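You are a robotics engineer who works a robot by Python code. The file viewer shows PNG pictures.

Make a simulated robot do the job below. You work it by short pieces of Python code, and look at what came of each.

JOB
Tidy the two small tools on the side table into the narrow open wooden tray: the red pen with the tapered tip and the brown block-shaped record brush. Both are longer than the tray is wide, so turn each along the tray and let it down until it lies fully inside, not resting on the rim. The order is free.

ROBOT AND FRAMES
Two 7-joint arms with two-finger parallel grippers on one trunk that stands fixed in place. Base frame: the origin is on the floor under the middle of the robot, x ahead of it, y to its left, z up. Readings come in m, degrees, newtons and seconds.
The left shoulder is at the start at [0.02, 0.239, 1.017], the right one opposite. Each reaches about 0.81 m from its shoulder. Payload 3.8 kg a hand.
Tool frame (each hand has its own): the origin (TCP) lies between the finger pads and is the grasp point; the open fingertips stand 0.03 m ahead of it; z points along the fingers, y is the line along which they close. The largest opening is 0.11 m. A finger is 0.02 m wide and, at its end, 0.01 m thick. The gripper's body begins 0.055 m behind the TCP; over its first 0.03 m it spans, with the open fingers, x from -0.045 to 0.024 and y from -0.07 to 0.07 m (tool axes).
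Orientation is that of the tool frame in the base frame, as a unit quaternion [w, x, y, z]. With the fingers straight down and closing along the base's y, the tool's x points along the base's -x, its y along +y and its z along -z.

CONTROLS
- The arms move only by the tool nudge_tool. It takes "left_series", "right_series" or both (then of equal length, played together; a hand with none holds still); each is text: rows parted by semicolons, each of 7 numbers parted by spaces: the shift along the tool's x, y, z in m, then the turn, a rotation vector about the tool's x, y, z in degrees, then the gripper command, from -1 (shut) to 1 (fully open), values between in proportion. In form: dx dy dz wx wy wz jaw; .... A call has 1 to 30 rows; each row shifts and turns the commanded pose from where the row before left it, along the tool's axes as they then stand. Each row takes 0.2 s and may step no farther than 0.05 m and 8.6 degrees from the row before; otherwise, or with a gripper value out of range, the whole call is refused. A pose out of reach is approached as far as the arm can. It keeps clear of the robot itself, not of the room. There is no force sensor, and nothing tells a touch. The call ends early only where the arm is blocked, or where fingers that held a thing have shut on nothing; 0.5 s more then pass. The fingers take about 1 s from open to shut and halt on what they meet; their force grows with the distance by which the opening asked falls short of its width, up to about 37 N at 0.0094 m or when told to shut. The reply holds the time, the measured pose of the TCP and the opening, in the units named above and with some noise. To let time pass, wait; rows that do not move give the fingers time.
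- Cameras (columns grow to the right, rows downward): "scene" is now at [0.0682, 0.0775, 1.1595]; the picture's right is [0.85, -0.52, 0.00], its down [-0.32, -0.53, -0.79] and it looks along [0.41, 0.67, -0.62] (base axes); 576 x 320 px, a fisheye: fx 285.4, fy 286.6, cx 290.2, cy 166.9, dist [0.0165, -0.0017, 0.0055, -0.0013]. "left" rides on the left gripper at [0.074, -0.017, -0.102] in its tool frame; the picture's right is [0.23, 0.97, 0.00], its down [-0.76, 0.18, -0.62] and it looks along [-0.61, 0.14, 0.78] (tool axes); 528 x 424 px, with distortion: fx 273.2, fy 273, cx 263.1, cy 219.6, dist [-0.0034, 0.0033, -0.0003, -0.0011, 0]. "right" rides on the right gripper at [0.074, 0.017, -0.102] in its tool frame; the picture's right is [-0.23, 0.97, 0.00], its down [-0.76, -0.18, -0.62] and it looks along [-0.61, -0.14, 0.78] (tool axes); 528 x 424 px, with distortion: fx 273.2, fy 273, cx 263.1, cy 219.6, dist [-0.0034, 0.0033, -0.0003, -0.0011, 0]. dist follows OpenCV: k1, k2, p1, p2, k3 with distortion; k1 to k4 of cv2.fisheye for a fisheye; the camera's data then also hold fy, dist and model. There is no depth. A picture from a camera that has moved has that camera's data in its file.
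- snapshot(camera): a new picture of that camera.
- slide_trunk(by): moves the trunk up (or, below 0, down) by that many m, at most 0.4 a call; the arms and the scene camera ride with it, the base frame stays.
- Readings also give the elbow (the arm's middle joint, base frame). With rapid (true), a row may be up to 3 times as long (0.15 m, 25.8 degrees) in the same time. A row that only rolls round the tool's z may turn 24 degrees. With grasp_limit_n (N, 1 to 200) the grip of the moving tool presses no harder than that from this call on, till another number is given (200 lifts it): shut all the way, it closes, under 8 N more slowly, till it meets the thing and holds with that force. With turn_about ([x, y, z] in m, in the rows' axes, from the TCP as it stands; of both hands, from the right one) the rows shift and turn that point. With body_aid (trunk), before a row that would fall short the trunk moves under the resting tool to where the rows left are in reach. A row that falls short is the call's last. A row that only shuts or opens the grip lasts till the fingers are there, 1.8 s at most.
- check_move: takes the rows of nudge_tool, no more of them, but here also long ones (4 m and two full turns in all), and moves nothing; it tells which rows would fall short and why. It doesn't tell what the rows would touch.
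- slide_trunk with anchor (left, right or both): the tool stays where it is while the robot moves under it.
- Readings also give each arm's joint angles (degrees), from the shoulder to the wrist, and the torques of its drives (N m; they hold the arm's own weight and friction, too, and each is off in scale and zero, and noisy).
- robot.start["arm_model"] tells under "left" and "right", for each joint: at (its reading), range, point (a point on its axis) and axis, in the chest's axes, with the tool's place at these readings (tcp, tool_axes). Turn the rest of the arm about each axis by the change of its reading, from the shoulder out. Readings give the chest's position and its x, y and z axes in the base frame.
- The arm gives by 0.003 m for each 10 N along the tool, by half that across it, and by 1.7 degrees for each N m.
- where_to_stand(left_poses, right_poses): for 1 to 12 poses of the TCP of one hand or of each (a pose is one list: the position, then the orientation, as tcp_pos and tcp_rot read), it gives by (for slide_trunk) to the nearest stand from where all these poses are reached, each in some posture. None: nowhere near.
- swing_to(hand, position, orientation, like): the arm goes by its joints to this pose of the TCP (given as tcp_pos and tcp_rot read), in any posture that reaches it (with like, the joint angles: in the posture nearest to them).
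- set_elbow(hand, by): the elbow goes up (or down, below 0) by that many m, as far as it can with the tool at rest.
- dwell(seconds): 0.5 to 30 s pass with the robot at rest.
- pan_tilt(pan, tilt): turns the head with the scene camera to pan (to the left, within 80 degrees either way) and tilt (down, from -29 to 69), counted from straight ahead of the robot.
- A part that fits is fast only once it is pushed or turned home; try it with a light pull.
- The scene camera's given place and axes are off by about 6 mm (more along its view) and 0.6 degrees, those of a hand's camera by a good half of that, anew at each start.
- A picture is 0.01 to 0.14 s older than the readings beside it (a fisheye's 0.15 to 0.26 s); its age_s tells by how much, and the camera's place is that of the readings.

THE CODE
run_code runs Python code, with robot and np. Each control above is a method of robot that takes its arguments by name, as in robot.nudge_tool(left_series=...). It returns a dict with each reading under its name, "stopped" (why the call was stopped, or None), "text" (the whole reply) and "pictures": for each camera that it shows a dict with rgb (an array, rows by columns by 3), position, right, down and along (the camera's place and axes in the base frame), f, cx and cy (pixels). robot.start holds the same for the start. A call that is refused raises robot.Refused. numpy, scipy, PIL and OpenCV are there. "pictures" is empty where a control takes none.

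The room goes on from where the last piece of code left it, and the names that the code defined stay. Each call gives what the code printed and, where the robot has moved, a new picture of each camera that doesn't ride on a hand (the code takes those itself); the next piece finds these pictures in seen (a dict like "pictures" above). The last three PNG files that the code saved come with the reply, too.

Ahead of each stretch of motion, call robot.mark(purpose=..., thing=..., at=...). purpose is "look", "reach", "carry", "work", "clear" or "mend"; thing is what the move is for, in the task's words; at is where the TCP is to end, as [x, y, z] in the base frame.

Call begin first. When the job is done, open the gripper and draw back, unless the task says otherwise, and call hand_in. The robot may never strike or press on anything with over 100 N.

Request:
begin()

```text
The code runs in /workdir/runs/start0.
time: 0.0
left_tcp_pos: [0.3413, 0.3914, 0.9513]
left_tcp_rot: [0.0, -0.001, 1.0, 0.0]
left_grip_width: 0.1101
left_joint angles: [-10.5, 115.2, 18.7, 116.6, 115.2, -85.0, 32.1]
left_joint torques: [7.2, 10.33, 6.22, -2.32, -0.04, -0.07, -0.01]
left_elbow: [0.0737, 0.5283, 1.1571]
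right_tcp_pos: [0.4187, 0.0498, 0.9095]
right_tcp_rot: [-0.001, 0.0, 1.0, -0.001]
right_grip_width: 0.1102
right_joint angles: [87.0, 2.7, -71.4, 84.5, -94.9, 108.0, -99.4]
right_joint torques: [17.84, 2.61, 5.72, -0.65, 0.0, -0.14, 0.35]
right_elbow: [0.3421, -0.2224, 1.0099]
trunk travel left (down, up): [-0.114, 0.456]
chest position: [-0.0006, -0.0002, 1.0175]
chest axes: [[1.0, 0.0004, 0.0], [-0.0004, 1.0, 0.0], [0.0, 0.0, 1.0]]
head pan, tilt: [58.6, 38.3]
at 0 s; pictures: scene
```

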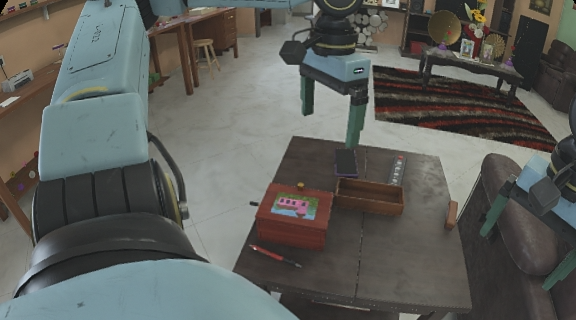

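```python
from PIL import Image
import cv2
print(robot.start.keys())
def save(p,name,s=2,box=None):
    im=Image.fromarray(p['rgb'].astype(np.uint8))
    if box: im=im.crop(box)
    im=im.resize((int(im.width*s),int(im.height*s)),Image.BICUBIC); im.save(name)
P={}
for c in ['scene','left','right']:
    r=robot.snapshot(camera=c); p=r['pictures'][c]; P[c]=p
    print(c,{k:v for k,v in p.items() if k!='rgb'})
    save(p,c+'.png',3 if c=='scene' else 2)
print(robot.start['arm_model'])
```

```text
dict_keys(['stopped', 'text', 'time', 'left_tcp_pos', 'left_tcp_rot', 'left_grip_width', 'left_joint angles', 'left_joint torques', 'left_elbow', 'right_tcp_pos', 'right_tcp_rot', 'right_grip_width', 'right_joint angles', 'right_joint torques', 'right_elbow', 'trunk travel left (down, up)', 'chest position', 'chest axes', 'head pan, tilt', 'pictures', 'arm_model'])
scene {'position': array([0.0682, 0.0775, 1.1595]), 'right': array([ 0.8539, -0.5205,  0.    ]), 'down': array([-0.3224, -0.529 , -0.785 ]), 'along': array([ 0.4085,  0.6703, -0.6195]), 'f': 285.4, 'cx': 290.2, 'cy': 166.9, 'fy': 286.6, 'dist': array([ 0.0165, -0.0017,  0.0055, -0.0013]), 'model': 'fisheye', 'age_s': 0.189}
left {'position': array([0.2663, 0.3756, 1.0539]), 'right': array([-2.294e-01,  9.734e-01, -2.000e-04]), 'down': array([0.7605, 0.1794, 0.6241]), 'along': array([ 0.6075,  0.143 , -0.7814]), 'f': 273.2, 'cx': 263.1, 'cy': 219.6, 'fy': 273.0, 'dist': array([-0.0034,  0.0033, -0.0003, -0.0011,  0.    ]), 'model': 'radial', 'age_s': 0.033}
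right {'position': array([0.3431, 0.0673, 1.0122]), 'right': array([ 2.253e-01,  9.742e-01, -7.000e-04]), 'down': array([ 0.7619, -0.1758,  0.6233]), 'along': array([ 0.6071, -0.141 , -0.782 ]), 'f': 273.2, 'cx': 263.1, 'cy': 219.6, 'fy': 273.0, 'dist': array([-0.0034,  0.0033, -0.0003, -0.0011,  0.    ]), 'model': 'radial', 'age_s': 0.035}
{'left': {'at': [-10.53, 115.22, 18.74, 116.6, 115.22, -85.02, 32.07], 'range': [[-66.0, 170.0], [-23.0, 147.0], [-147.0, 147.0], [2.0, 144.0], [-164.0, 164.0], [-115.0, 115.0], [-172.0, 172.0]], 'point': [[0.02, 0.1698, 0.0], [0.02, 0.2388, 0.0], [0.0275, 0.3263, 0.0405], [0.0742, 0.5264, 0.1384], [0.1698, 0.4983, 0.1427], [0.3408, 0.3916, 0.1252], [0.3409, 0.3916, 0.0702]], 'axis': [[0.0, -1.0, 0.0], [0.9832, 0.0, -0.1828], [-0.0779, -0.9047, -0.419], [0.1593, 0.4035, -0.901], [-0.8451, 0.5274, 0.0868], [-0.5295, -0.8483, -0.0006], [-0.0004, -0.0005, 1.0]], 'slides': [False, False, False, False, False, False, False], 'tcp': [0.3409, 0.3917, -0.0648], 'tool_axes': [[-1.0, -0.0017, -0.0004], [-0.0017, 1.0, 0.0005], [0.0004, 0.0005, -1.0]]}, 'right': {'at': [87.02, 2.66, -71.4, 84.54, -94.93, 108.05, -99.42], 'range': [[-66.0, 170.0], [-23.0, 147.0], [-147.0, 147.0], [2.0, 144.0], [-164.0, 164.0], [-115.0, 115.0], [-172.0, 172.0]], 'point': [[0.02, -0.1698, 0.0], [0.02, -0.2388, 0.0], [0.1165, -0.2433, -0.005], [0.3434, -0.2258, -0.0074], [0.3874, -0.1405, 0.0197], [0.4188, 0.0493, 0.0824], [0.4188, 0.0493, 0.0274]], 'axis': [[0.0, -1.0, 0.0], [-0.0519, 0.0, -0.9987], [0.9976, -0.0465, -0.0519], [0.0344, -0.3186, 0.9473], [0.1553, 0.938, 0.3098], [-0.9866, 0.1633, 0.0], [0.0, 0.0, -1.0]], 'slides': [False, False, False, False, False, False, False], 'tcp': [0.4188, 0.0493, -0.1076], 'tool_axes': [[-1.0, -0.0004, 0.0], [-0.0004, 1.0, 0.0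], [0.0, 0.0, -1.0]]}}
at 0 s; pictures: scene.png, left.png, right.png
```

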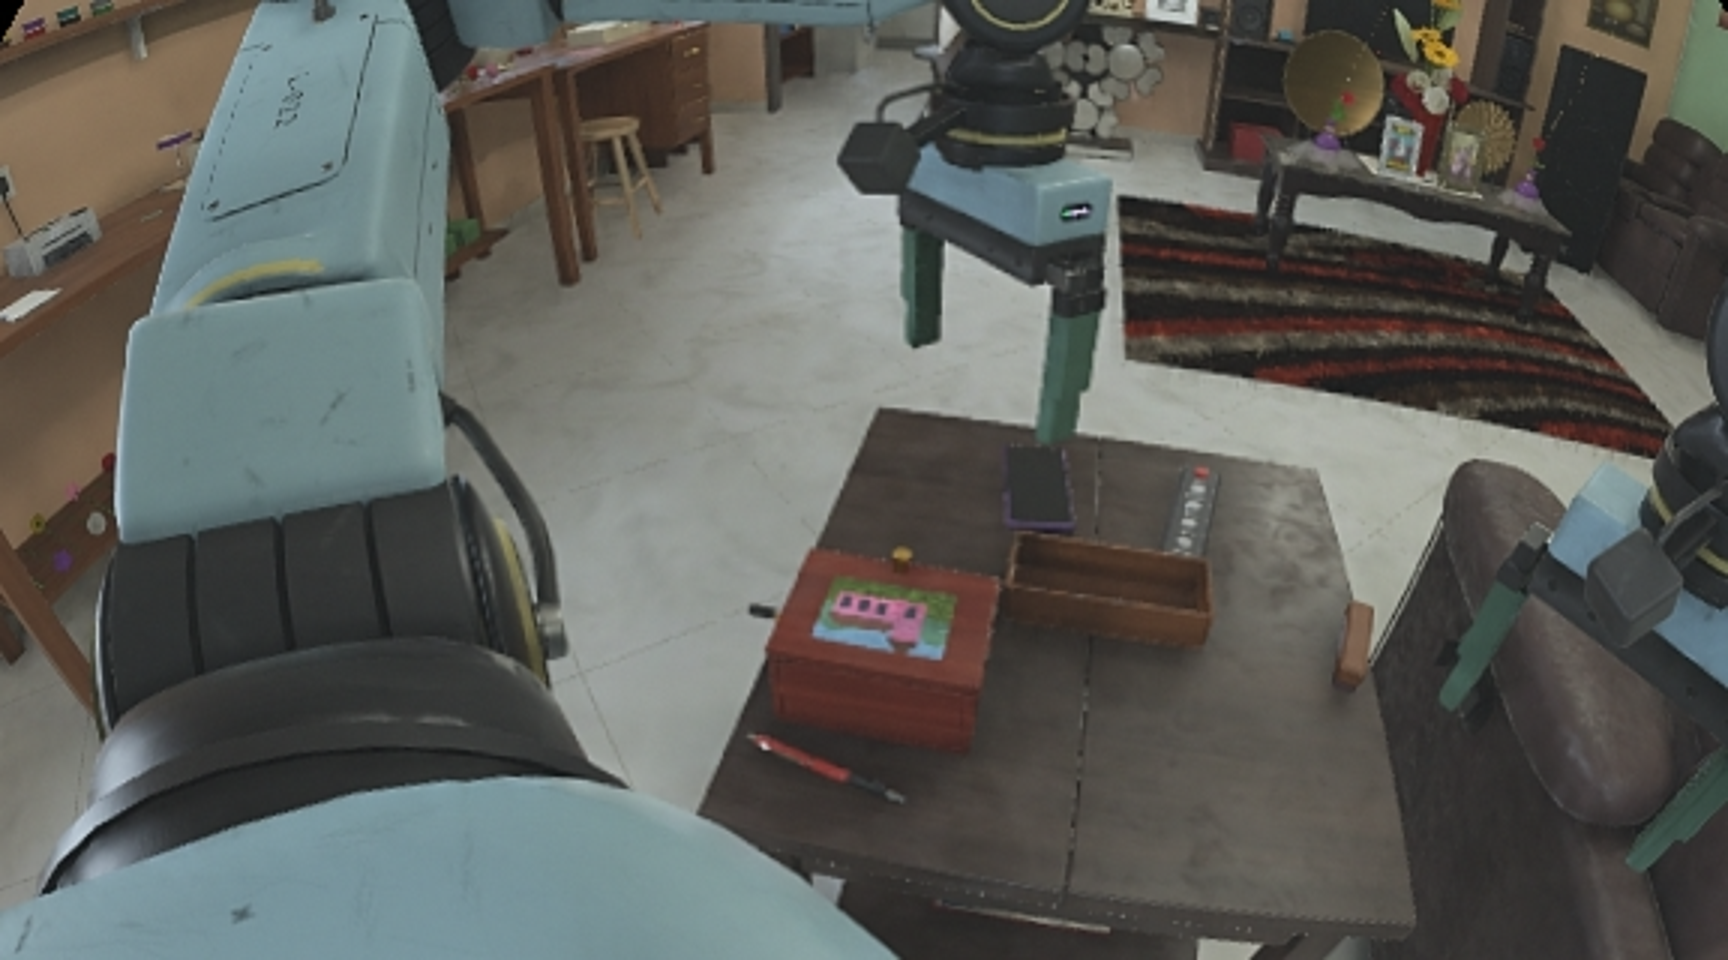

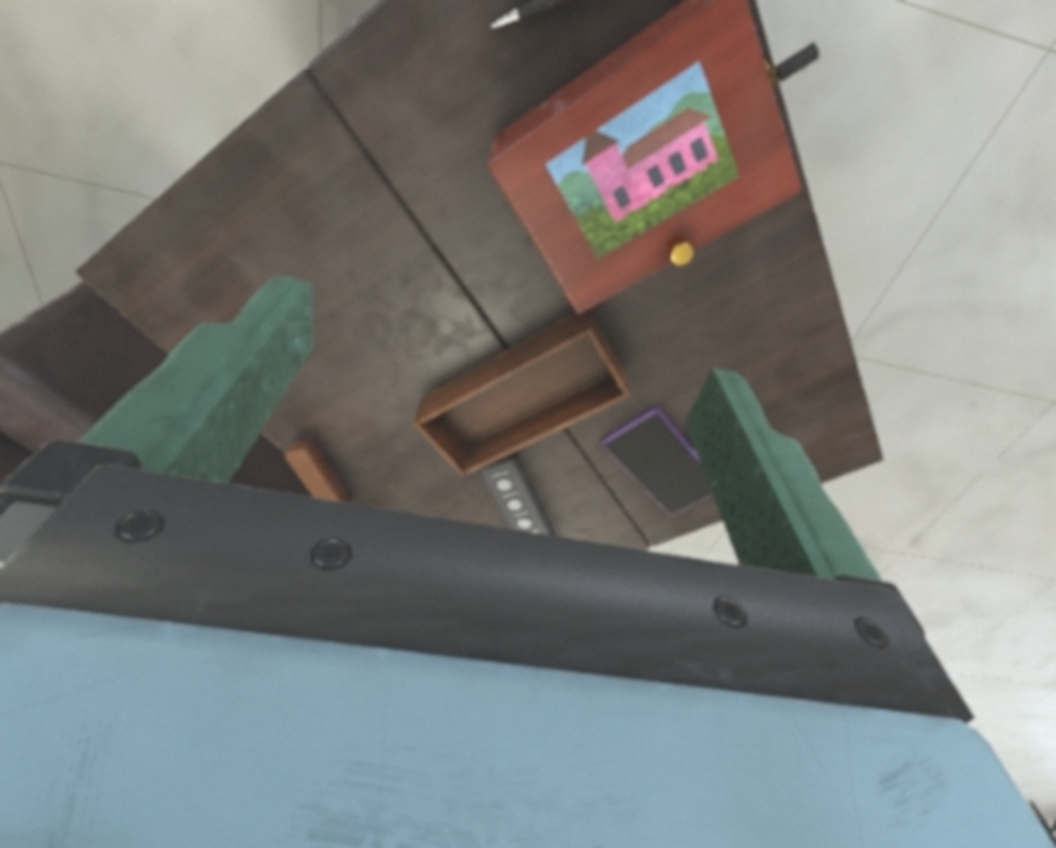

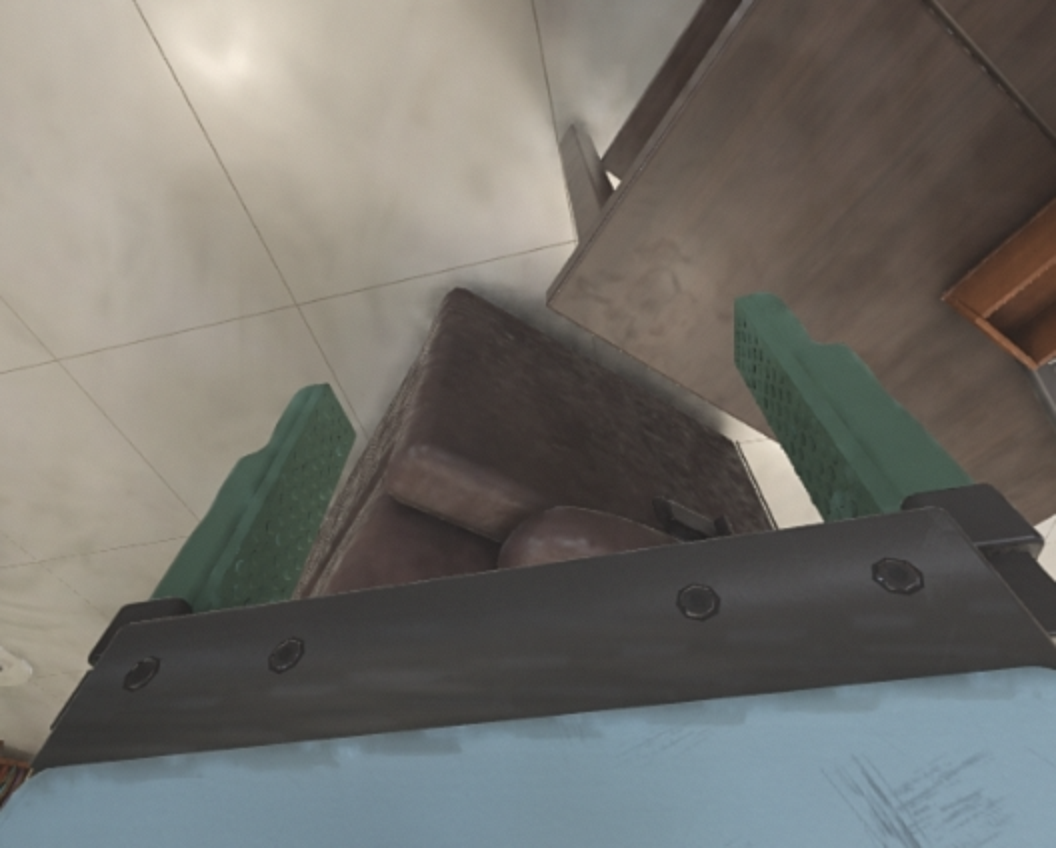

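```python
from scipy.spatial.transform import Rotation as R, Slerp
from PIL import ImageDraw
def K(p): return np.array([[p['f'],0,p['cx']],[0,p['fy'],p['cy']],[0,0,1.]])
def ray(p,uv):
    a=np.array(uv,float).reshape(1,1,2)
    if p['model']=='fisheye': n=cv2.fisheye.undistortPoints(a,K(p),np.array(p['dist'],float))[0,0]
    else: n=cv2.undistortPoints(a,K(p),np.array(p['dist'],float))[0,0]
    d=n[0]*np.array(p['right'])+n[1]*np.array(p['down'])+np.array(p['along'])
    return np.array(p['position']),d/np.linalg.norm(d)
def proj(p,X):
    X=np.atleast_2d(np.array(X,float))-p['position']
    M=np.array([p['right'],p['down'],p['along']]); c=X@M.T
    if p['model']=='fisheye': uv=cv2.fisheye.projectPoints(c.reshape(1,-1,3),np.zeros(3),np.zeros(3),K(p),np.array(p['dist'],float))[0]
    else: uv=cv2.projectPoints(c,np.zeros(3),np.zeros(3),K(p),np.array(p['dist'],float))[0]
    return uv.reshape(-1,2)
def onz(p,uv,z):
    o,d=ray(p,uv); return o+d*(z-o[2])/d[2]
def tri(*obs):
    A=np.zeros((3,3));b=np.zeros(3);rs=[]
    for p,uv in obs:
        o,d=ray(p,uv);M=np.eye(3)-np.outer(d,d);A+=M;b+=M@o;rs.append((o,M))
    X=np.linalg.solve(A,b)
    return X.round(4),[round(float(np.linalg.norm(M@(X-o))),4) for o,M in rs]
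def zoom(p,name,box,s,pts=None,lines=None,gain=1.0,step=10):
    rgb=np.clip(p['rgb'].astype(float)*gain,0,255).astype(np.uint8)
    im=Image.fromarray(rgb).crop(box); im=im.resize((im.width*s,im.height*s),Image.BICUBIC)
    d=ImageDraw.Draw(im)
    T=lambda u,v:((u-box[0]+.5)*s-.5,(v-box[1]+.5)*s-.5)
    for u in range((box[0]//step+1)*step,box[2],step):
        x=T(u,0)[0]; d.line([(x,0),(x,8)],fill='yellow'); d.text((x+2,8),str(u),fill='yellow')
    for v in range((box[1]//step+1)*step,box[3],step):
        y=T(0,v)[1]; d.line([(0,y),(8,y)],fill='yellow'); d.text((10,y-5),str(v),fill='yellow')
    if pts is not None:
        for u,v in proj(p,pts):
            x,y=T(u,v); d.ellipse([x-3,y-3,x+3,y+3],outline='cyan')
    if lines is not None:
        for L in lines:
            d.line([T(u,v) for u,v in proj(p,L)],fill='cyan')
    im.save(name)
def avg(c,n=6):
    ps=[robot.snapshot(camera=c)['pictures'][c] for i in range(n)]
    p=dict(ps[-1]); p['rgb']=np.mean([q['rgb'].astype(float) for q in ps],0)
    for k in ['position','right','down','along']: p[k]=np.mean([q[k] for q in ps],0)
    return p
S0=avg('scene');L0=avg('left');R0=avg('right')
zoom(S0,'a.png',(320,140,470,250),10,gain=1.5)
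zoom(L0,'b.png',(130,130,370,280),6,gain=1.3)
zoom(S0,'c.png',(220,170,350,290),10,gain=1.5)
```

```text
at 0 s; pictures: a.png, b.png, c.png
```

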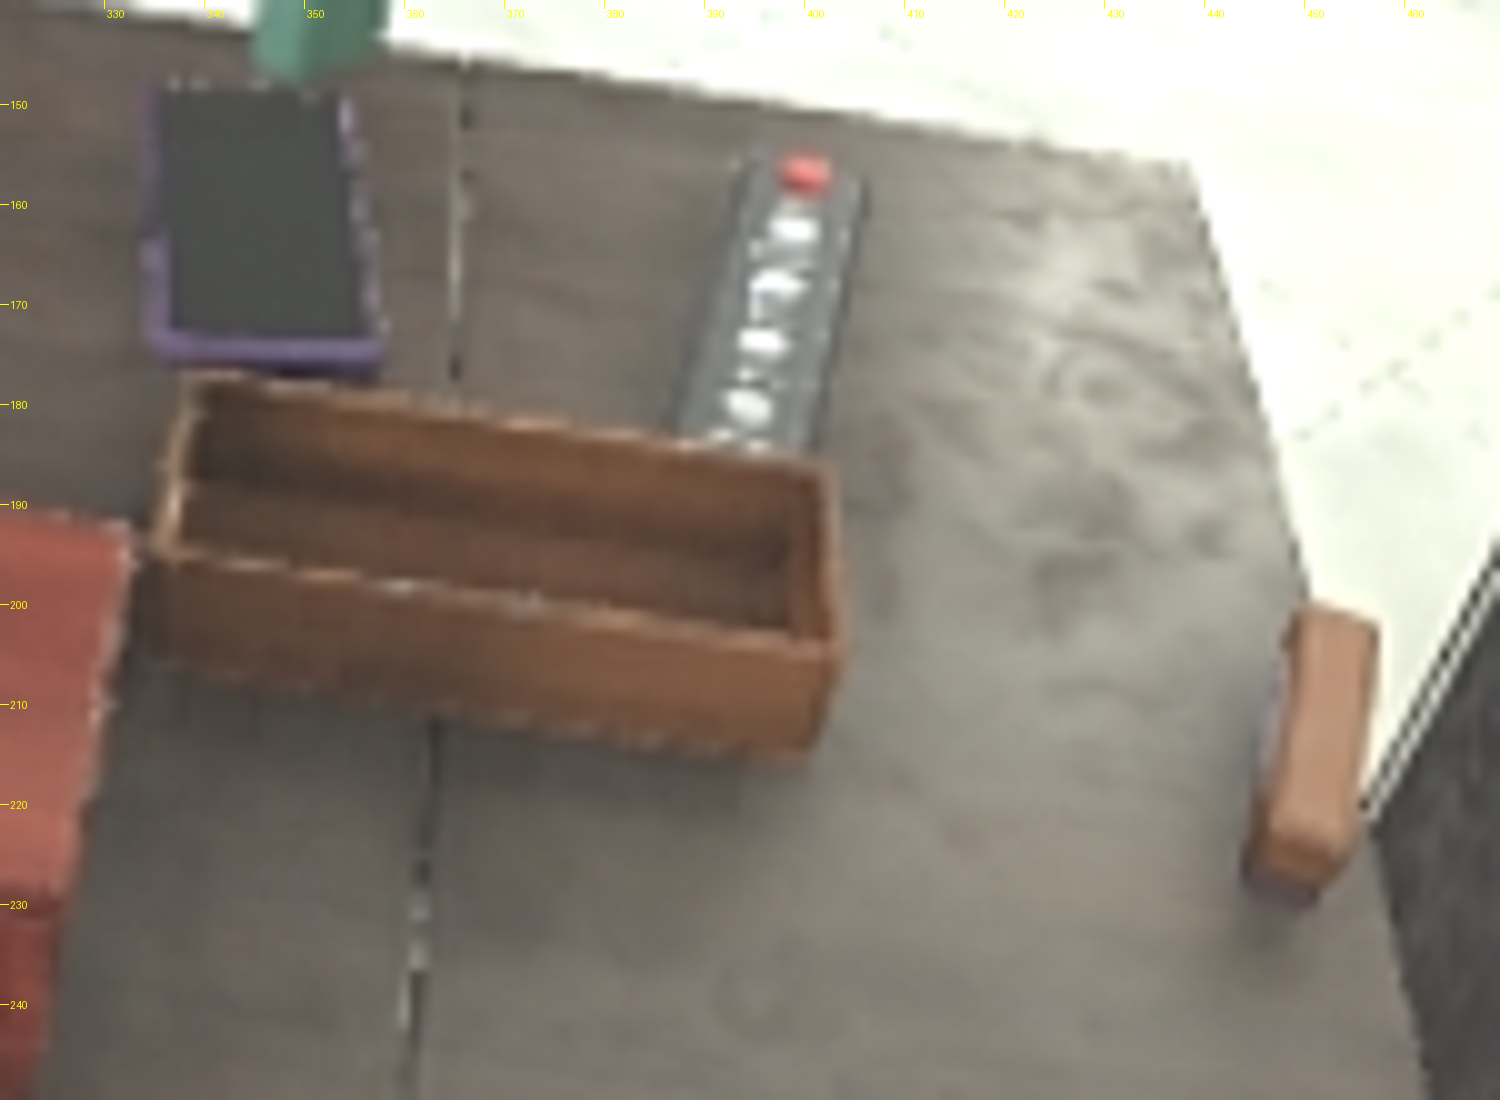

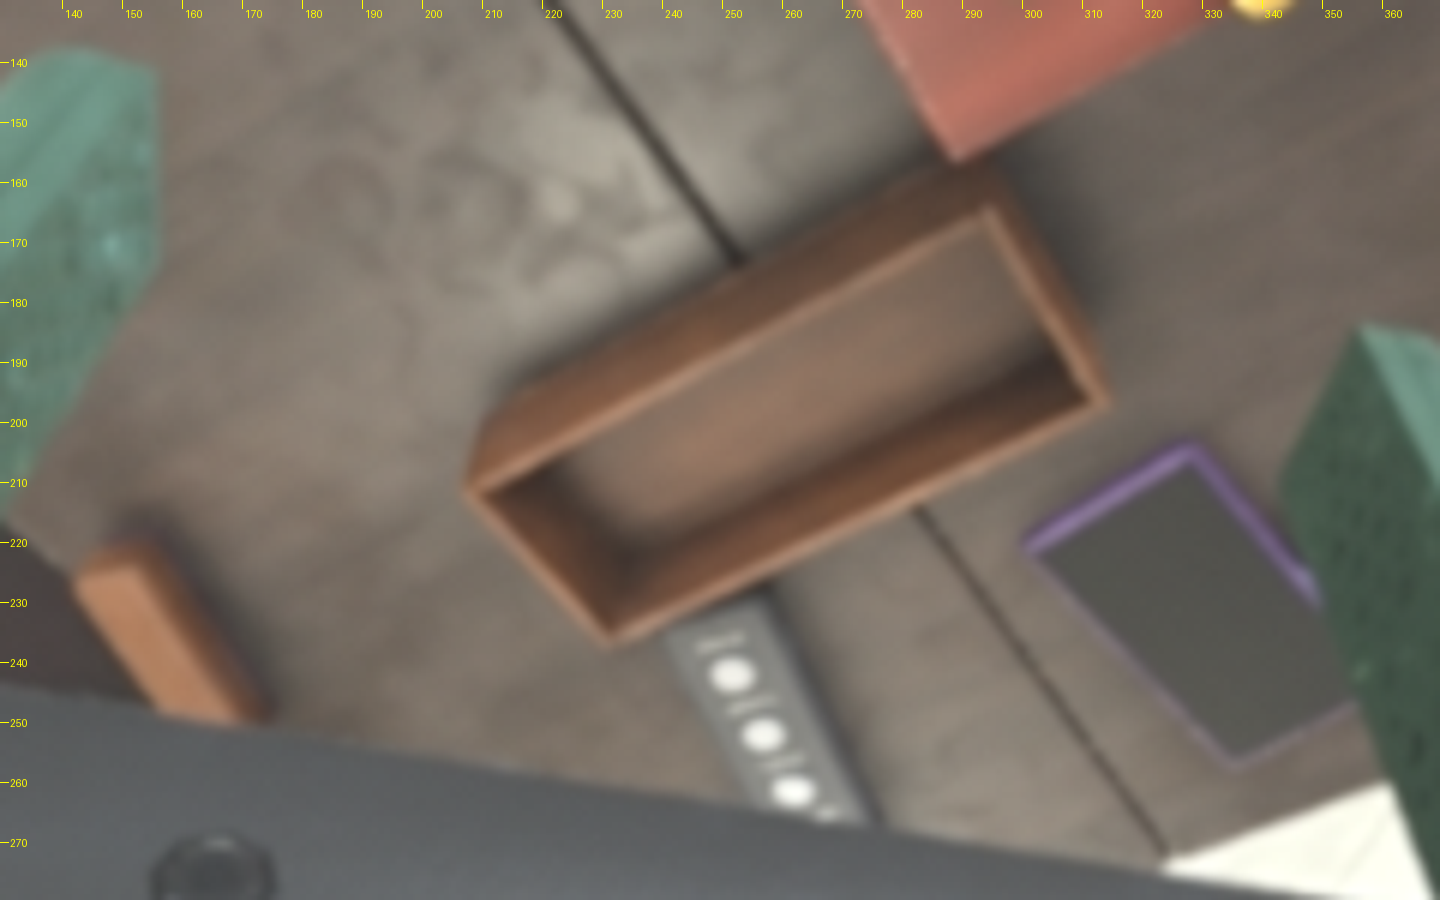

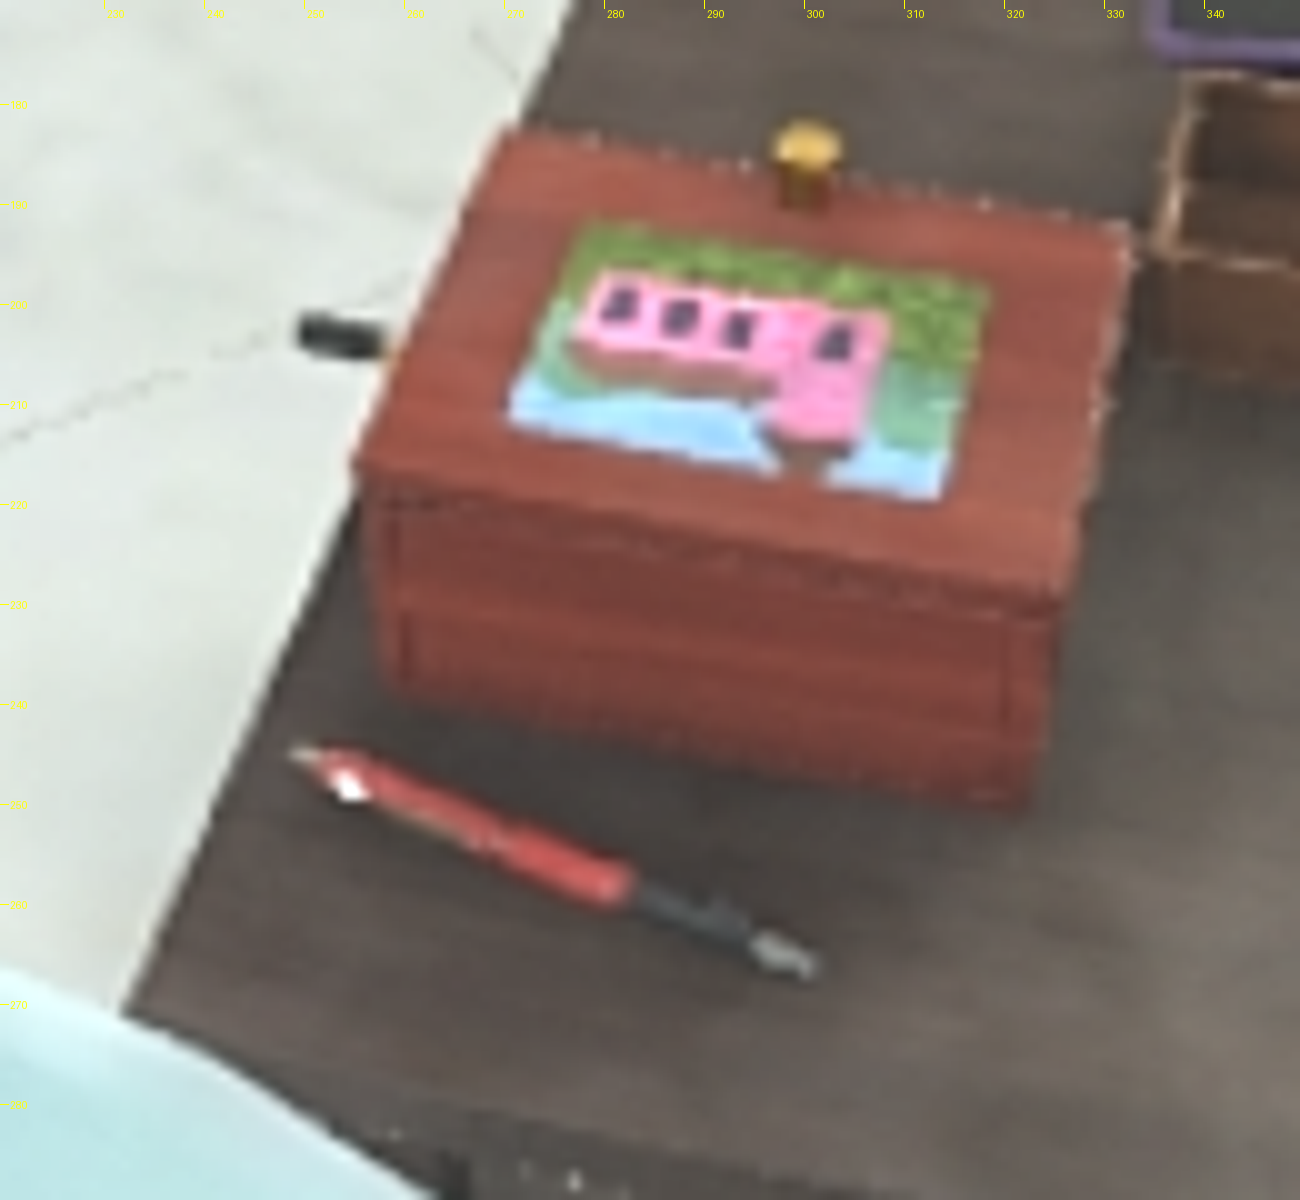

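```python
h=lambda u,v,s=2:((u+.5)/s-.5,(v+.5)/s-.5)
print('tray near-right',tri((S0,(403.6,204.6)),(L0,(207,211.5)),(R0,h(943,297))))
print('tray far-right',tri((S0,(402.6,186)),(L0,(231,237.5)),(R0,h(1033,369))))
print('tray near-left',tri((S0,(334.8,194.6)),(L0,(294.7,163.6))))
print('tray far-left',tri((S0,(338,176.7)),(L0,(314.5,197.3))))
print('tray nr bottom',tri((S0,(400,215.5)),(L0,(212,197))))
print('table near right',tri((S0,h(1414,920,3)),(L0,h(78,271)),(R0,h(549,305))))
print('table far left',tri((S0,h(879,408,3)),(L0,h(882,459))))
print('table seam far',tri((S0,(366,145.5)),(L0,(324,273))))
print('table seam near',tri((S0,h(1069,888,3)),(L0,h(308,70))))
print('pen tip',tri((S0,(301.5,266.7)),(L0,h(491,26))))
print('knob',tri((S0,(300.2,184)),(L0,h(681,254))))
print('box fr',tri((S0,(333,192)),(L0,(289,156.5))))
print('box nr',tri((S0,(326,228.5)),(L0,h(490,160))))
print('box fl',tri((S0,(270,182.3)),(L0,h(802,190))))
print('brush nr top',tri((S0,(454,224)),(L0,(142,227))))
print('brush nl top',tri((S0,(446.3,222)),(L0,(152,223))))
print('remote btn',tri((S0,(394.3,180.2)),(L0,(251.6,242))))
```

```text
tray near-right (array([0.59 , 0.343, 0.63 ]), [0.0077, 0.0089, 0.0133])
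tray far-right (array([0.6435, 0.3992, 0.6436]), [0.0062, 0.0019, 0.0049])
tray near-left (array([0.4552, 0.4769, 0.6399]), [0.0046, 0.0046])
tray far-left (array([0.5124, 0.5332, 0.6366]), [0.0053, 0.0053])
tray nr bottom (array([0.5878, 0.3465, 0.5958]), [0.0013, 0.0013])
table near right (array([0.5326, 0.0402, 0.5915]), [0.0029, 0.0015, 0.003])
table far left (array([0.5779, 0.8874, 0.5606]), [0.0041, 0.0041])
table seam far (array([0.7352, 0.6425, 0.607 ]), [0.0064, 0.0064])
table seam near (array([0.3349, 0.2357, 0.5901]), [0.0029, 0.0029])
pen tip (array([0.2773, 0.3586, 0.5972]), [0.0067, 0.0067])
knob (array([0.3641, 0.5067, 0.6961]), [0.005, 0.005])
box fr (array([0.4274, 0.4556, 0.6801]), [0.0045, 0.0045])
box nr (array([0.3428, 0.3724, 0.6789]), [0.0033, 0.0033])
box fl (array([0.3151, 0.5767, 0.6702]), [0.0035, 0.0035])
brush nr top (array([0.6694, 0.2188, 0.6268]), [0.0034, 0.0034])
brush nl top (array([0.6564, 0.238 , 0.6252]), [0.0026, 0.0026])
remote btn (array([0.666 , 0.4458, 0.6181]), [0.0044, 0.0044])
at 0 s; pictures: none, as the robot has not moved
```

```python
from scipy.optimize import least_squares
np.set_printoptions(precision=4,suppress=True,linewidth=160)
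IM={'S0':(S0,'S'),'L0':(L0,'L'),'R0':(R0,'R')}
OBS={
'tnr':{'S0':(403.6,204.6),'L0':(207,211.5)},
'tfr':{'S0':(402.6,186),'L0':(231,237.5),'R0':h(1033,369)},
'tnl':{'S0':(334.8,194.6),'L0':(294.7,163.6)},
'tfl':{'S0':(338,176.7),'L0':(314.5,197.3)},
'T_tnrb':{'S0':(400,215.5),'L0':(212,197),'R0':h(943,297)},
'T_nr':{'S0':h(1414,920,3),'L0':h(78,271),'R0':h(549,305)},
'T_fl':{'S0':h(879,408,3),'L0':h(882,459)},
'T_sf':{'S0':(366,145.5),'L0':(324,273)},
'T_sn':{'S0':h(1069,888,3),'L0':h(308,70)},
'pentip':{'S0':(301.5,266.7),'L0':h(491,26)},
'knob':{'S0':(300.2,184),'L0':h(681,254)},
'bfr':{'S0':(333,192),'L0':(289,156.5)},
'bnr':{'S0':(326,228.5),'L0':h(490,160)},
'bfl':{'S0':(270,182.3),'L0':h(802,190)},
'pic_nr':{'S0':(313.6,219.3),'L0':h(546,163)},
'pic_nl':{'S0':(270,211.3),'L0':h(699,61)},
'pic_fr':{'S0':(318.6,198.2),'L0':h(599,257)},
'pic_fl':{'S0':(278,191.5),'L0':h(738,176)},
'btn':{'S0':(394.3,180.2),'L0':(251.6,242)},
'btn2':{'S0':(395.7,173.7),'L0':(256.8,252)},
'btn3':{'S0':(397.2,167.8),'L0':(261.8,261.4)},
'br_nr':{'S0':(454,224),'L0':(142,227)},
'br_nl':{'S0':(446.3,222),'L0':(152,223)},
}
GROUPS=[['tnr','tfr','tnl','tfl'],['T_tnrb','T_nr','T_fl','T_sf','T_sn'],['bfr','bnr','bfl','pic_nr','pic_nl','pic_fr','pic_fl']]
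def corr(p,e):
    M=np.array([p['right'],p['down'],p['along']]).T
    q=dict(p); q['position']=p['position']+M@e[:3]
    M2=M@R.from_rotvec(e[3:]).as_matrix(); q['right'],q['down'],q['along']=M2.T
    return q
def bundle(verbose=True):
    names=list(OBS); cams=['S','L','R']
    X0=np.array([tri(*[(IM[k][0],uv) for k,uv in OBS[n].items()])[0] for n in names])
    sig={'S':np.array([.004,.004,.006]+[np.radians(.45)]*3),'L':np.array([.0022,.0022,.0035]+[np.radians(.25)]*3)};sig['R']=sig['L']
    def f(x,det=False):
        E={c:x[6*i:6*i+6] for i,c in enumerate(cams)}; X=dict(zip(names,x[18:].reshape(-1,3)))
        r=[];D={}
        for k,(p,c) in IM.items():
            ns=[n for n in names if k in OBS[n]]
            if not ns: continue
            d=proj(corr(p,E[c]),[X[n] for n in ns])-np.array([OBS[n][k] for n in ns])
            r+=list(d.ravel()/0.7)
            for n,dd in zip(ns,d): D.setdefault(n,{})[k]=dd.round(1).tolist()
        for c in cams: r+=list(E[c]/sig[c])
        for g in GROUPS:
            z=np.array([X[n][2] for n in g]); r+=list((z-z.mean())/0.0007)
        return (E,X,D) if det else np.array(r)
    s=least_squares(f,np.r_[np.zeros(18),X0.ravel()],loss='soft_l1',f_scale=2,x_scale=0.005)
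    E,X,D=f(s.x,True)
    if verbose:
        for c in cams: print(c,E[c][:3],np.degrees(E[c][3:]))
        for n in names: print(n,X[n],D[n])
    return E,X
E,X=bundle()
Sc=corr(S0,E['S']); zt=X['T_nr'][2]
print('pen end',onz(Sc,(248.6,244.6),zt+.005),'tip',onz(Sc,(301.5,266.7),zt+.005))
print('box nl top',onz(Sc,(254.7,216),X['bnr'][2]), 'bottoms',onz(Sc,(258,238.5),zt),onz(Sc,(322,250.5),zt))
for uv in [(446.3,222),(454,224),(457.6,202),(450,199.7)]: print('brush',onz(Sc,uv,X['br_nr'][2]))
```

```text
S [0.0041 0.0009 0.0027] [0.4957 0.3275 0.0185]
L [ 0.0008  0.001  -0.0038] [-0.014  -0.1019 -0.1278]
R [-0.0005 -0.0013  0.0014] [ 0.1134 -0.0859 -0.0835]
tnr [0.5893 0.3436 0.647 ] {'S0': [0.3, 0.1], 'L0': [0.2, -0.1]}
tfr [0.6438 0.3971 0.6469] {'S0': [-0.3, -0.1], 'L0': [-0.2, -0.3], 'R0': [0.1, 0.3]}
tnl [0.4566 0.474  0.6469] {'S0': [0.1, 0.2], 'L0': [0.1, 0.0]}
tfl [0.512  0.5286 0.6469] {'S0': [0.2, -0.3], 'L0': [-0.0, -0.2]}
T_tnrb [0.5907 0.3457 0.6016] {'S0': [-0.7, 0.2], 'L0': [-0.1, 1.6], 'R0': [-0.3, -0.6]}
T_nr [0.5289 0.0414 0.6015] {'S0': [-0.2, 0.2], 'L0': [-0.2, 0.2], 'R0': [0.2, 0.0]}
T_fl [0.5556 0.8444 0.6015] {'S0': [-0.6, -0.3], 'L0': [-0.3, 0.1]}
T_sf [0.7514 0.6489 0.6016] {'S0': [0.5, 0.1], 'L0': [0.3, -0.2]}
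T_sn [0.3353 0.2354 0.6015] {'S0': [-0.5, 0.0], 'L0': [-0.2, 0.2]}
pentip [0.2809 0.3554 0.6089] {'S0': [1.9, -0.0], 'L0': [0.5, -0.4]}
knob [0.3648 0.5014 0.7064] {'S0': [0.3, -0.0], 'L0': [0.1, -0.1]}
bfr [0.4282 0.4525 0.6882] {'S0': [0.0, -0.1], 'L0': [-0.0, -0.1]}
bnr [0.3433 0.3701 0.6882] {'S0': [-0.6, -0.1], 'L0': [-0.3, 0.2]}
bfl [0.3143 0.5658 0.6882] {'S0': [-0.5, -0.4], 'L0': [-0.3, 0.0]}
pic_nr [0.3367 0.4044 0.6883] {'S0': [0.1, 0.2], 'L0': [0.1, 0.0]}
pic_nl [0.2669 0.4744 0.6883] {'S0': [0.3, 0.5], 'L0': [0.2, 0.0]}
pic_fr [0.3851 0.454  0.6882] {'S0': [-0.2, -0.1], 'L0': [-0.1, 0.0]}
pic_fl [0.316  0.5229 0.6883] {'S0': [0.5, 0.1], 'L0': [0.2, -0.1]}
btn [0.6708 0.4449 0.6214] {'S0': [0.1, -0.0], 'L0': [0.0, -0.0]}
btn2 [0.6959 0.4622 0.6239] {'S0': [0.0, -0.0], 'L0': [0.0, -0.0]}
btn3 [0.7237 0.4802 0.6235] {'S0': [0.0, -0.0], 'L0': [0.0, -0.0]}
br_nr [0.6712 0.2175 0.6322] {'S0': [0.2, -0.2], 'L0': [0.1, -0.2]}
br_nl [0.658  0.2367 0.6306] {'S0': [-0.2, 0.1], 'L0': [-0.1, 0.1]}
pen end [0.2039 0.4757 0.6065] tip [0.278  0.3589 0.6065]
box nl top [0.2307 0.4811 0.6882] bottoms [0.2334 0.4846 0.6015] [0.3457 0.3734 0.6015]
brush [0.6569 0.2361 0.6322]
brush [0.6701 0.2175 0.6322]
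brush [0.7554 0.2599 0.6322]
brush [0.7422 0.2807 0.6322]
at 0 s; pictures: none, as the robot has not moved
```

```python
AM=robot.start['arm_model']['left']
def fk(q,chz=1.0175,am=AM,pts=False):
    Rm=np.eye(3);t=np.zeros(3);J=[]
    for i in range(7):
        p=np.array(am['point'][i]);a=np.array(am['axis'][i]);a=a/np.linalg.norm(a)
        J.append(Rm@p+t+[0,0,chz])
        Ri=R.from_rotvec(a*np.radians(q[i]-am['at'][i])).as_matrix()
        t=t+Rm@(p-Ri@p);Rm=Rm@Ri
    P_=Rm@np.array(am['tcp'])+t+[0,0,chz];M=Rm@np.array(am['tool_axes']).T
    return (P_,M,np.array(J)) if pts else (P_,M)
lo,hi=np.array(AM['range']).T
def ik(P_,M,q0,chz):
    def f(q):
        p,m=fk(q,chz); return np.r_[(p-P_)*1000,np.degrees(R.from_matrix(m@M.T).as_rotvec())*3,(q-q0)*0.01]
    s=least_squares(f,np.clip(q0,lo+2.1,hi-2.1),bounds=(lo+2,hi-2)); return s.x,np.linalg.norm(s.fun[:6])
def ori(yaw,pitch=0,roll=0):
    # yaw: heading of tool -x ; pitch>0: fingers lean toward heading ; roll>0: fingers lean toward tool +y (left of heading)
    M0=np.diag([-1.,1,-1])
    return (R.from_euler('z',yaw,degrees=True)*R.from_euler('x',roll,degrees=True)*R.from_euler('y',-pitch,degrees=True)).as_matrix()@M0
def quat(M):
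    x,y,z,w=R.from_matrix(M).as_quat(); return [w,x,y,z]
q0=np.array(AM['at'])
print(ori(0,20)[:,2],ori(0,0,20)[:,2])
for chz in [1.0175,0.96,0.91]:
    print('chz',chz)
    for nm,P_,M in [('pen',[.24,.412,.634],ori(-58,0,10)),('penflip',[.24,.412,.634],ori(122,0,-10)),('tray',[.56,.445,.64],ori(-45,0,10)),('tray p15',[.56,.445,.64],ori(-45,15,10))]+[('brush%d'%a,[.70,.245,.635],ori(27,a)) for a in (15,20,25,30,35,40)]+[('trayb%d'%a,[.55,.42,.64],ori(-45,a)) for a in (30,)]:
        q,e=ik(np.array(P_),M,q0,chz); print(nm,q.round(0),round(e,1))
zoom(S0,'a.png',(270,30,390,160),8,gain=1.3)
zoom(S0,'b.png',(466,140,576,300),7,gain=1.5)
zoom(R0,'c.png',(440,80,528,210),8,gain=1.5)
```

```text
[ 0.342   0.     -0.9397] [ 0.      0.342  -0.9397]
chz 1.0175
pen [-38.  94. -10. 130.  44. -53.   2.] 0.0
penflip [-33.  45.  14. 130.  38. -89. 141.] 0.0
tray [-64. 145.   7.  84. 121. -19. -23.] 76.4
tray p15 [-64. 145.   2.  85. 160.  -9. -61.] 67.0
brush15 [-64. 145.  26.  90.  89. -18.  82.] 190.4
brush20 [-64. 145.  26.  91.  81. -18.  89.] 188.5
brush25 [-64. 145.  26.  92.  72. -18.  97.] 187.2
brush30 [-64. 145.  26.  93.  63. -19. 104.] 186.6
brush35 [-64. 145.  26.  93.  55. -20. 111.] 186.6
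brush40 [-64. 145.  25.  94.  47. -21. 117.] 187.3
trayb30 [ 37.  44. -29.  60.  74. -67. -53.] 0.0
chz 0.96
pen [-19. 109. -27. 137.  51. -46.   8.] 0.0
penflip [  85.   98. -118.  137.   54.  -65.  170.] 0.1
tray [-64. 145.  11.  78. 126. -30. -30.] 38.8
tray p15 [-64. 145.   5.  78. 160. -19. -61.] 25.4
brush15 [-64. 145.  31.  87.  94. -23.  76.] 157.1
brush20 [-64. 145.  31.  88.  86. -23.  82.] 154.6
brush25 [-64. 145.  30.  89.  78. -22.  89.] 152.7
brush30 [-64. 145.  30.  90.  69. -23.  96.] 151.5
brush35 [-64. 145.  30.  91.  61. -23. 103.] 151.0
brush40 [-64. 145.  30.  92.  53. -24. 109.] 151.3
trayb30 [-64. 135.  15.  82. 162. -21. -67.] 34.7
chz 0.91
pen [ -7. 117. -32. 141.  62. -44.   3.] 0.0
penflip [ 44. 103. -71. 141.  64. -64. 170.] 0.1
tray [-64. 145.  17.  72. 129. -42. -34.] 12.9
tray p15 [-64. 141.  16.  72. 145. -32. -52.] 0.0
brush15 [-64. 145.  35.  85.  98. -28.  71.] 132.6
brush20 [-64. 145.  35.  86.  90. -28.  77.] 129.3
brush25 [-64. 145.  35.  87.  82. -27.  84.] 126.8
brush30 [-64. 145.  35.  88.  74. -27.  90.] 125.0
brush35 [-64. 145.  34.  89.  66. -27.  96.] 123.9
brush40 [-64. 145.  34.  90.  59. -28. 103.] 123.7
trayb30 [-64. 132.  21.  76. 162. -32. -68.] 7.6
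at 0 s; pictures: a.png, b.png, c.png
```

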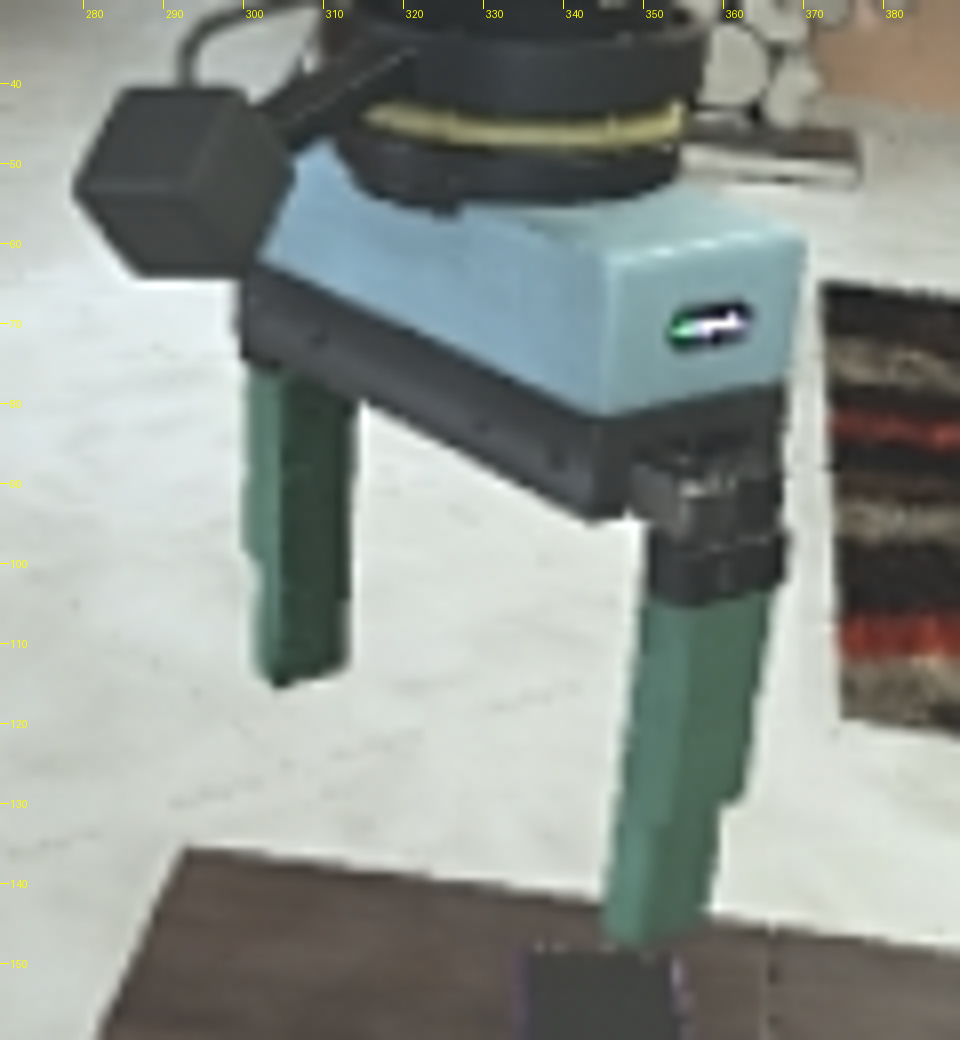

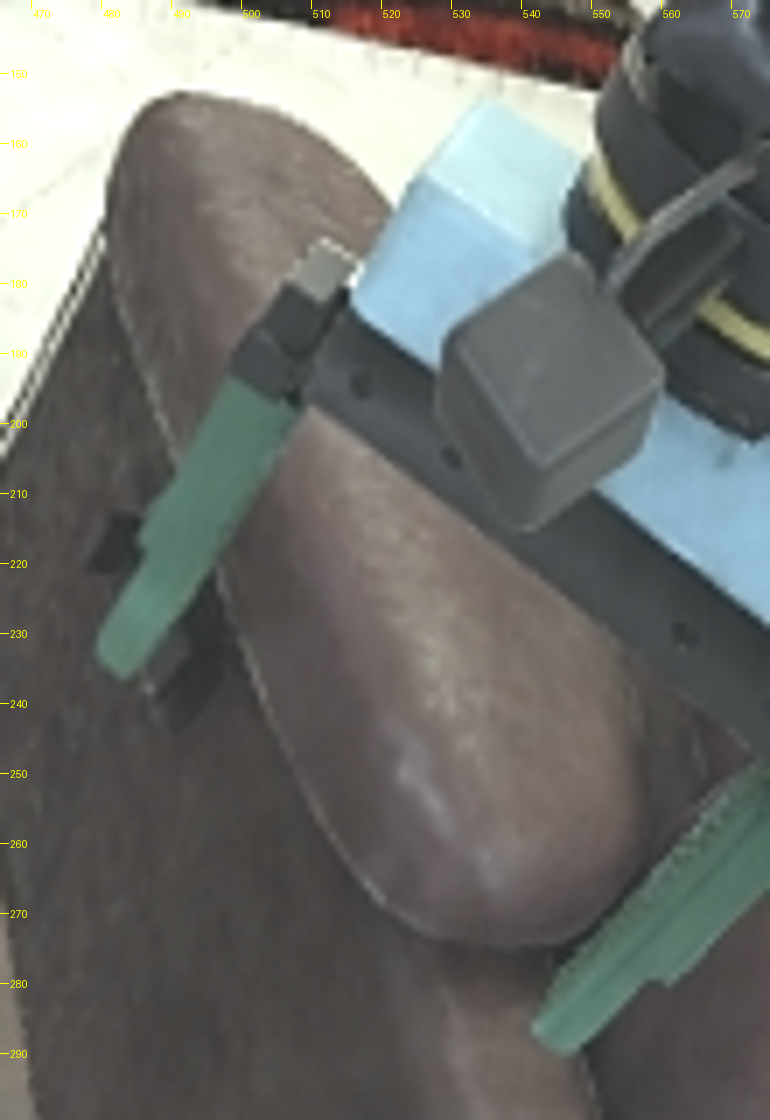

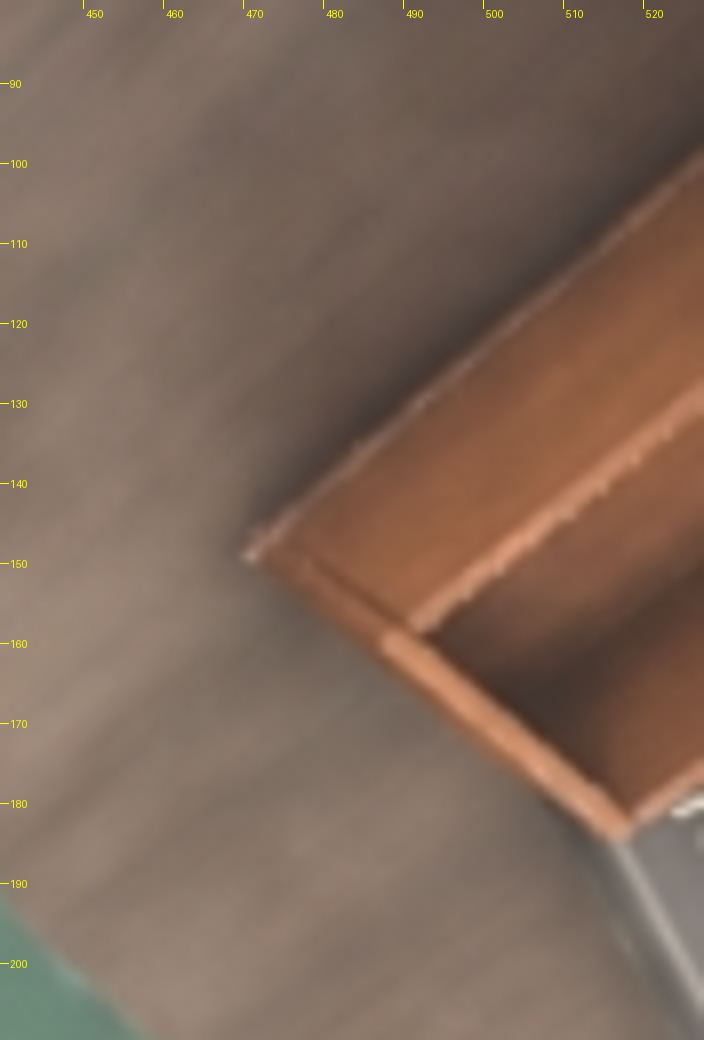

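```python
qs=np.array([37,44,-29,60,74,-67,-53.])
for chz in [1.0175,0.96,0.91]:
    print('chz',chz)
    for nm,P_,M in [('pen',[.24,.412,.634],ori(-58,0,10)),('tray',[.56,.445,.64],ori(-45,0,10)),('trayup',[.56,.445,.72],ori(-45,0,10))]+[('brush%d'%a,[.695,.243,.635],ori(27,a)) for a in (15,20,25,30,35,40)]+[('trayb%d'%a,[.55,.42,.64],ori(-45,a)) for a in (25,)]:
        q,e=ik(np.array(P_),M,qs,chz); print(nm,q.round(0),round(e,1))
for a in (15,20,25,30,35):
    print(a,robot.where_to_stand(left_poses=[[.695,.243,.635]+quat(ori(27,a)),[.685,.243,.70]+quat(ori(27,a))])['text'])
def pose(r,hand='left'):
    w,x,y,z=r[hand+'_tcp_rot']; return np.array(r[hand+'_tcp_pos']),R.from_quat([x,y,z,w]).as_matrix()
def rows_from(cur,poses):
    p,M=cur;out=[]
    for p2,M2,g in poses:
        d=M.T@(np.array(p2)-p);w=np.degrees(R.from_matrix(M.T@M2).as_rotvec())
        out.append(' '.join('%.5f'%v for v in [*d,*w,np.clip(g/0.055-1,-1,1)]));p,M=np.array(p2),M2
    return '; '.join(out)
cur=pose(robot.start)
print(robot.check_move(left_series=rows_from(cur,[([.225,.403,.74],ori(-58,0,10),.03),([.24,.412,.634],ori(-58,0,10),.03),([.225,.403,.75],ori(-58,0,10),.0),([.55,.435,.74],ori(-45,0,10),0),([.56,.445,.64],ori(-45,0,10),0)]))['text'])
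```

```text
chz 1.0175
pen [ 11.  91. -57. 130.  45. -55.  -1.] 0.0
tray [ 51.  38. -45.  54.  48. -79. -39.] 0.0
trayup [ 55.  42. -43.  63.  50. -90. -37.] 0.0
brush15 [ 69.   3. -62.  11.  50. -56.  38.] 29.0
brush20 [ 68.   3. -61.  11.  46. -53.  40.] 20.8
brush25 [ 68.   2. -61.  11.  41. -51.  43.] 13.2
brush30 [ 67.   1. -59.  11.  34. -49.  47.] 6.1
brush35 [ 65.   2. -56.  15.  23. -48.  52.] 0.0
brush40 [ 58.   5. -47.  28.   8. -52.  58.] 0.0
trayb25 [ 40.  43. -32.  59.  71. -70. -50.] 0.0
chz 0.96
pen [ 21.  98. -60. 137.  54. -58.  -4.] 0.0
tray [ 54.  41. -43.  61.  49. -87. -37.] 0.0
trayup [ 60.  44. -42.  67.  51. -97. -36.] 0.0
brush15 [ 74.   3. -59.  11.  48. -64.  36.] 17.4
brush20 [ 74.   2. -57.  11.  43. -61.  38.] 8.7
brush25 [ 73.   1. -55.  11.  37. -59.  41.] 0.4
brush30 [ 64.   7. -46.  31.  21. -65.  48.] 0.0
brush35 [ 60.   8. -42.  39.  13. -65.  51.] 0.0
brush40 [ 56.   9. -39.  45.   5. -65.  53.] 0.0
trayb25 [ 42.  47. -31.  67.  71. -76. -44.] 0.0
chz 0.91
pen [ 29. 104. -59. 141.  64. -61.  -8.] 0.0
tray [ 57.  43. -43.  65.  51. -94. -37.] 0.0
trayup [  65.   44.  -42.   68.   52. -103.  -36.] 0.0
brush15 [ 79.   3. -60.  11.  50. -69.  35.] 10.7
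brush20 [ 78.   2. -54.  11.  42. -68.  37.] 1.6
brush25 [ 70.   8. -46.  31.  28. -73.  44.] 0.0
brush30 [ 65.  10. -42.  41.  20. -74.  47.] 0.0
brush35 [ 61.  10. -39.  47.  13. -74.  49.] 0.0
brush40 [ 57.  10. -37.  52.   6. -72.  51.] 0.0
trayb25 [ 46.  49. -30.  71.  72. -82. -41.] 0.0
15 by: None
20 by: None
25 by: None
30 by: None
35 by: None
left hand would fall short: row 3 (row 3: joint 4 at its end (1 is at the shoulder); short by 0.01 m and 0.0 degrees; another posture of the arm reaches the last pose; with body_aid the robot looks for a place from which the rows are in reach)
at 0 s; pictures: scene
```

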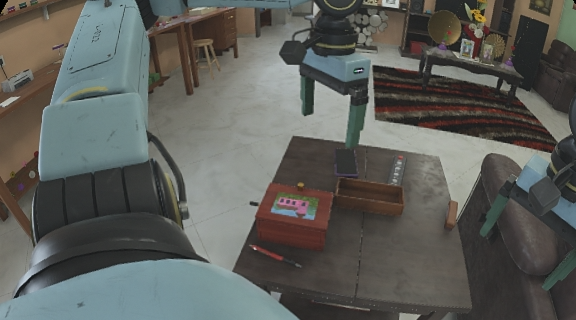

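```python
for xy in ([.695,.243],[.68,.235],[.706,.2485]):
  for a in (30,35,40,45,50,60):
    print(xy,a,robot.where_to_stand(left_poses=[xy+[.635]+quat(ori(27,a))])['text'])
print(robot.where_to_stand(left_poses=[[.56,.445,.64]+quat(ori(-45,0,10))]))
print(ik(np.array([.225,.403,.74]),ori(-58,0,10),q0,1.0175))
for a in (30,40,50):
    print(a,robot.check_move(left_series=rows_from(cur,[([.55,.435,.74],ori(-45,0,10),0),([.56,.445,.64],ori(-45,0,10),0),([.55,.435,.72],ori(-45,0,10),0),([.66,.23,.70],ori(27,a),0),([.695,.243,.635],ori(27,a),0)]))['text'])
```

```text
[0.695, 0.243] 30 by: None
[0.695, 0.243] 35 by: None
[0.695, 0.243] 40 by: -0.1
[0.695, 0.243] 45 by: -0.1
[0.695, 0.243] 50 by: -0.1
[0.695, 0.243] 60 by: -0.1
[0.68, 0.235] 30 by: -0.1
[0.68, 0.235] 35 by: -0.1
[0.68, 0.235] 40 by: -0.1
[0.68, 0.235] 45 by: -0.1
[0.68, 0.235] 50 by: -0.1
[0.68, 0.235] 60 by: -0.1
[0.706, 0.2485] 30 by: None
[0.706, 0.2485] 35 by: None
[0.706, 0.2485] 40 by: None
[0.706, 0.2485] 45 by: -0.1
[0.706, 0.2485] 50 by: -0.1
[0.706, 0.2485] 60 by: -0.1
{'stopped': None, 'text': 'by: -0.1', 'by': -0.1, 'pictures': {}}
(array([-29.6941, 141.5607, -28.6379, 142.    ,  37.2655, -19.1887,  39.5802]), np.float64(8.515704925325991))
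30 left hand would fall short: row 2, 3, 4, 5 (row 2: joint 1, 2 at its end (1 is at the shoulder); short by 0.098 m and 0.0 degrees; the last pose is in reach with the trunk moved by -0.05 m; with body_aid the robot looks for a place from which the rows are in reach)
40 left hand would fall short: row 2, 3, 4, 5 (row 2: joint 1, 2 at its end (1 is at the shoulder); short by 0.098 m and 0.0 degrees; another posture of the arm reaches the last pose; with body_aid the robot looks for a place from which the rows are in reach)
50 left hand would fall short: row 2, 3, 4, 5 (row 2: joint 1, 2 at its end (1 is at the shoulder); short by 0.098 m and 0.0 degrees; another posture of the arm reaches the last pose; with body_aid the robot looks for a place from which the rows are in reach)
at 0 s; pictures: scene
```

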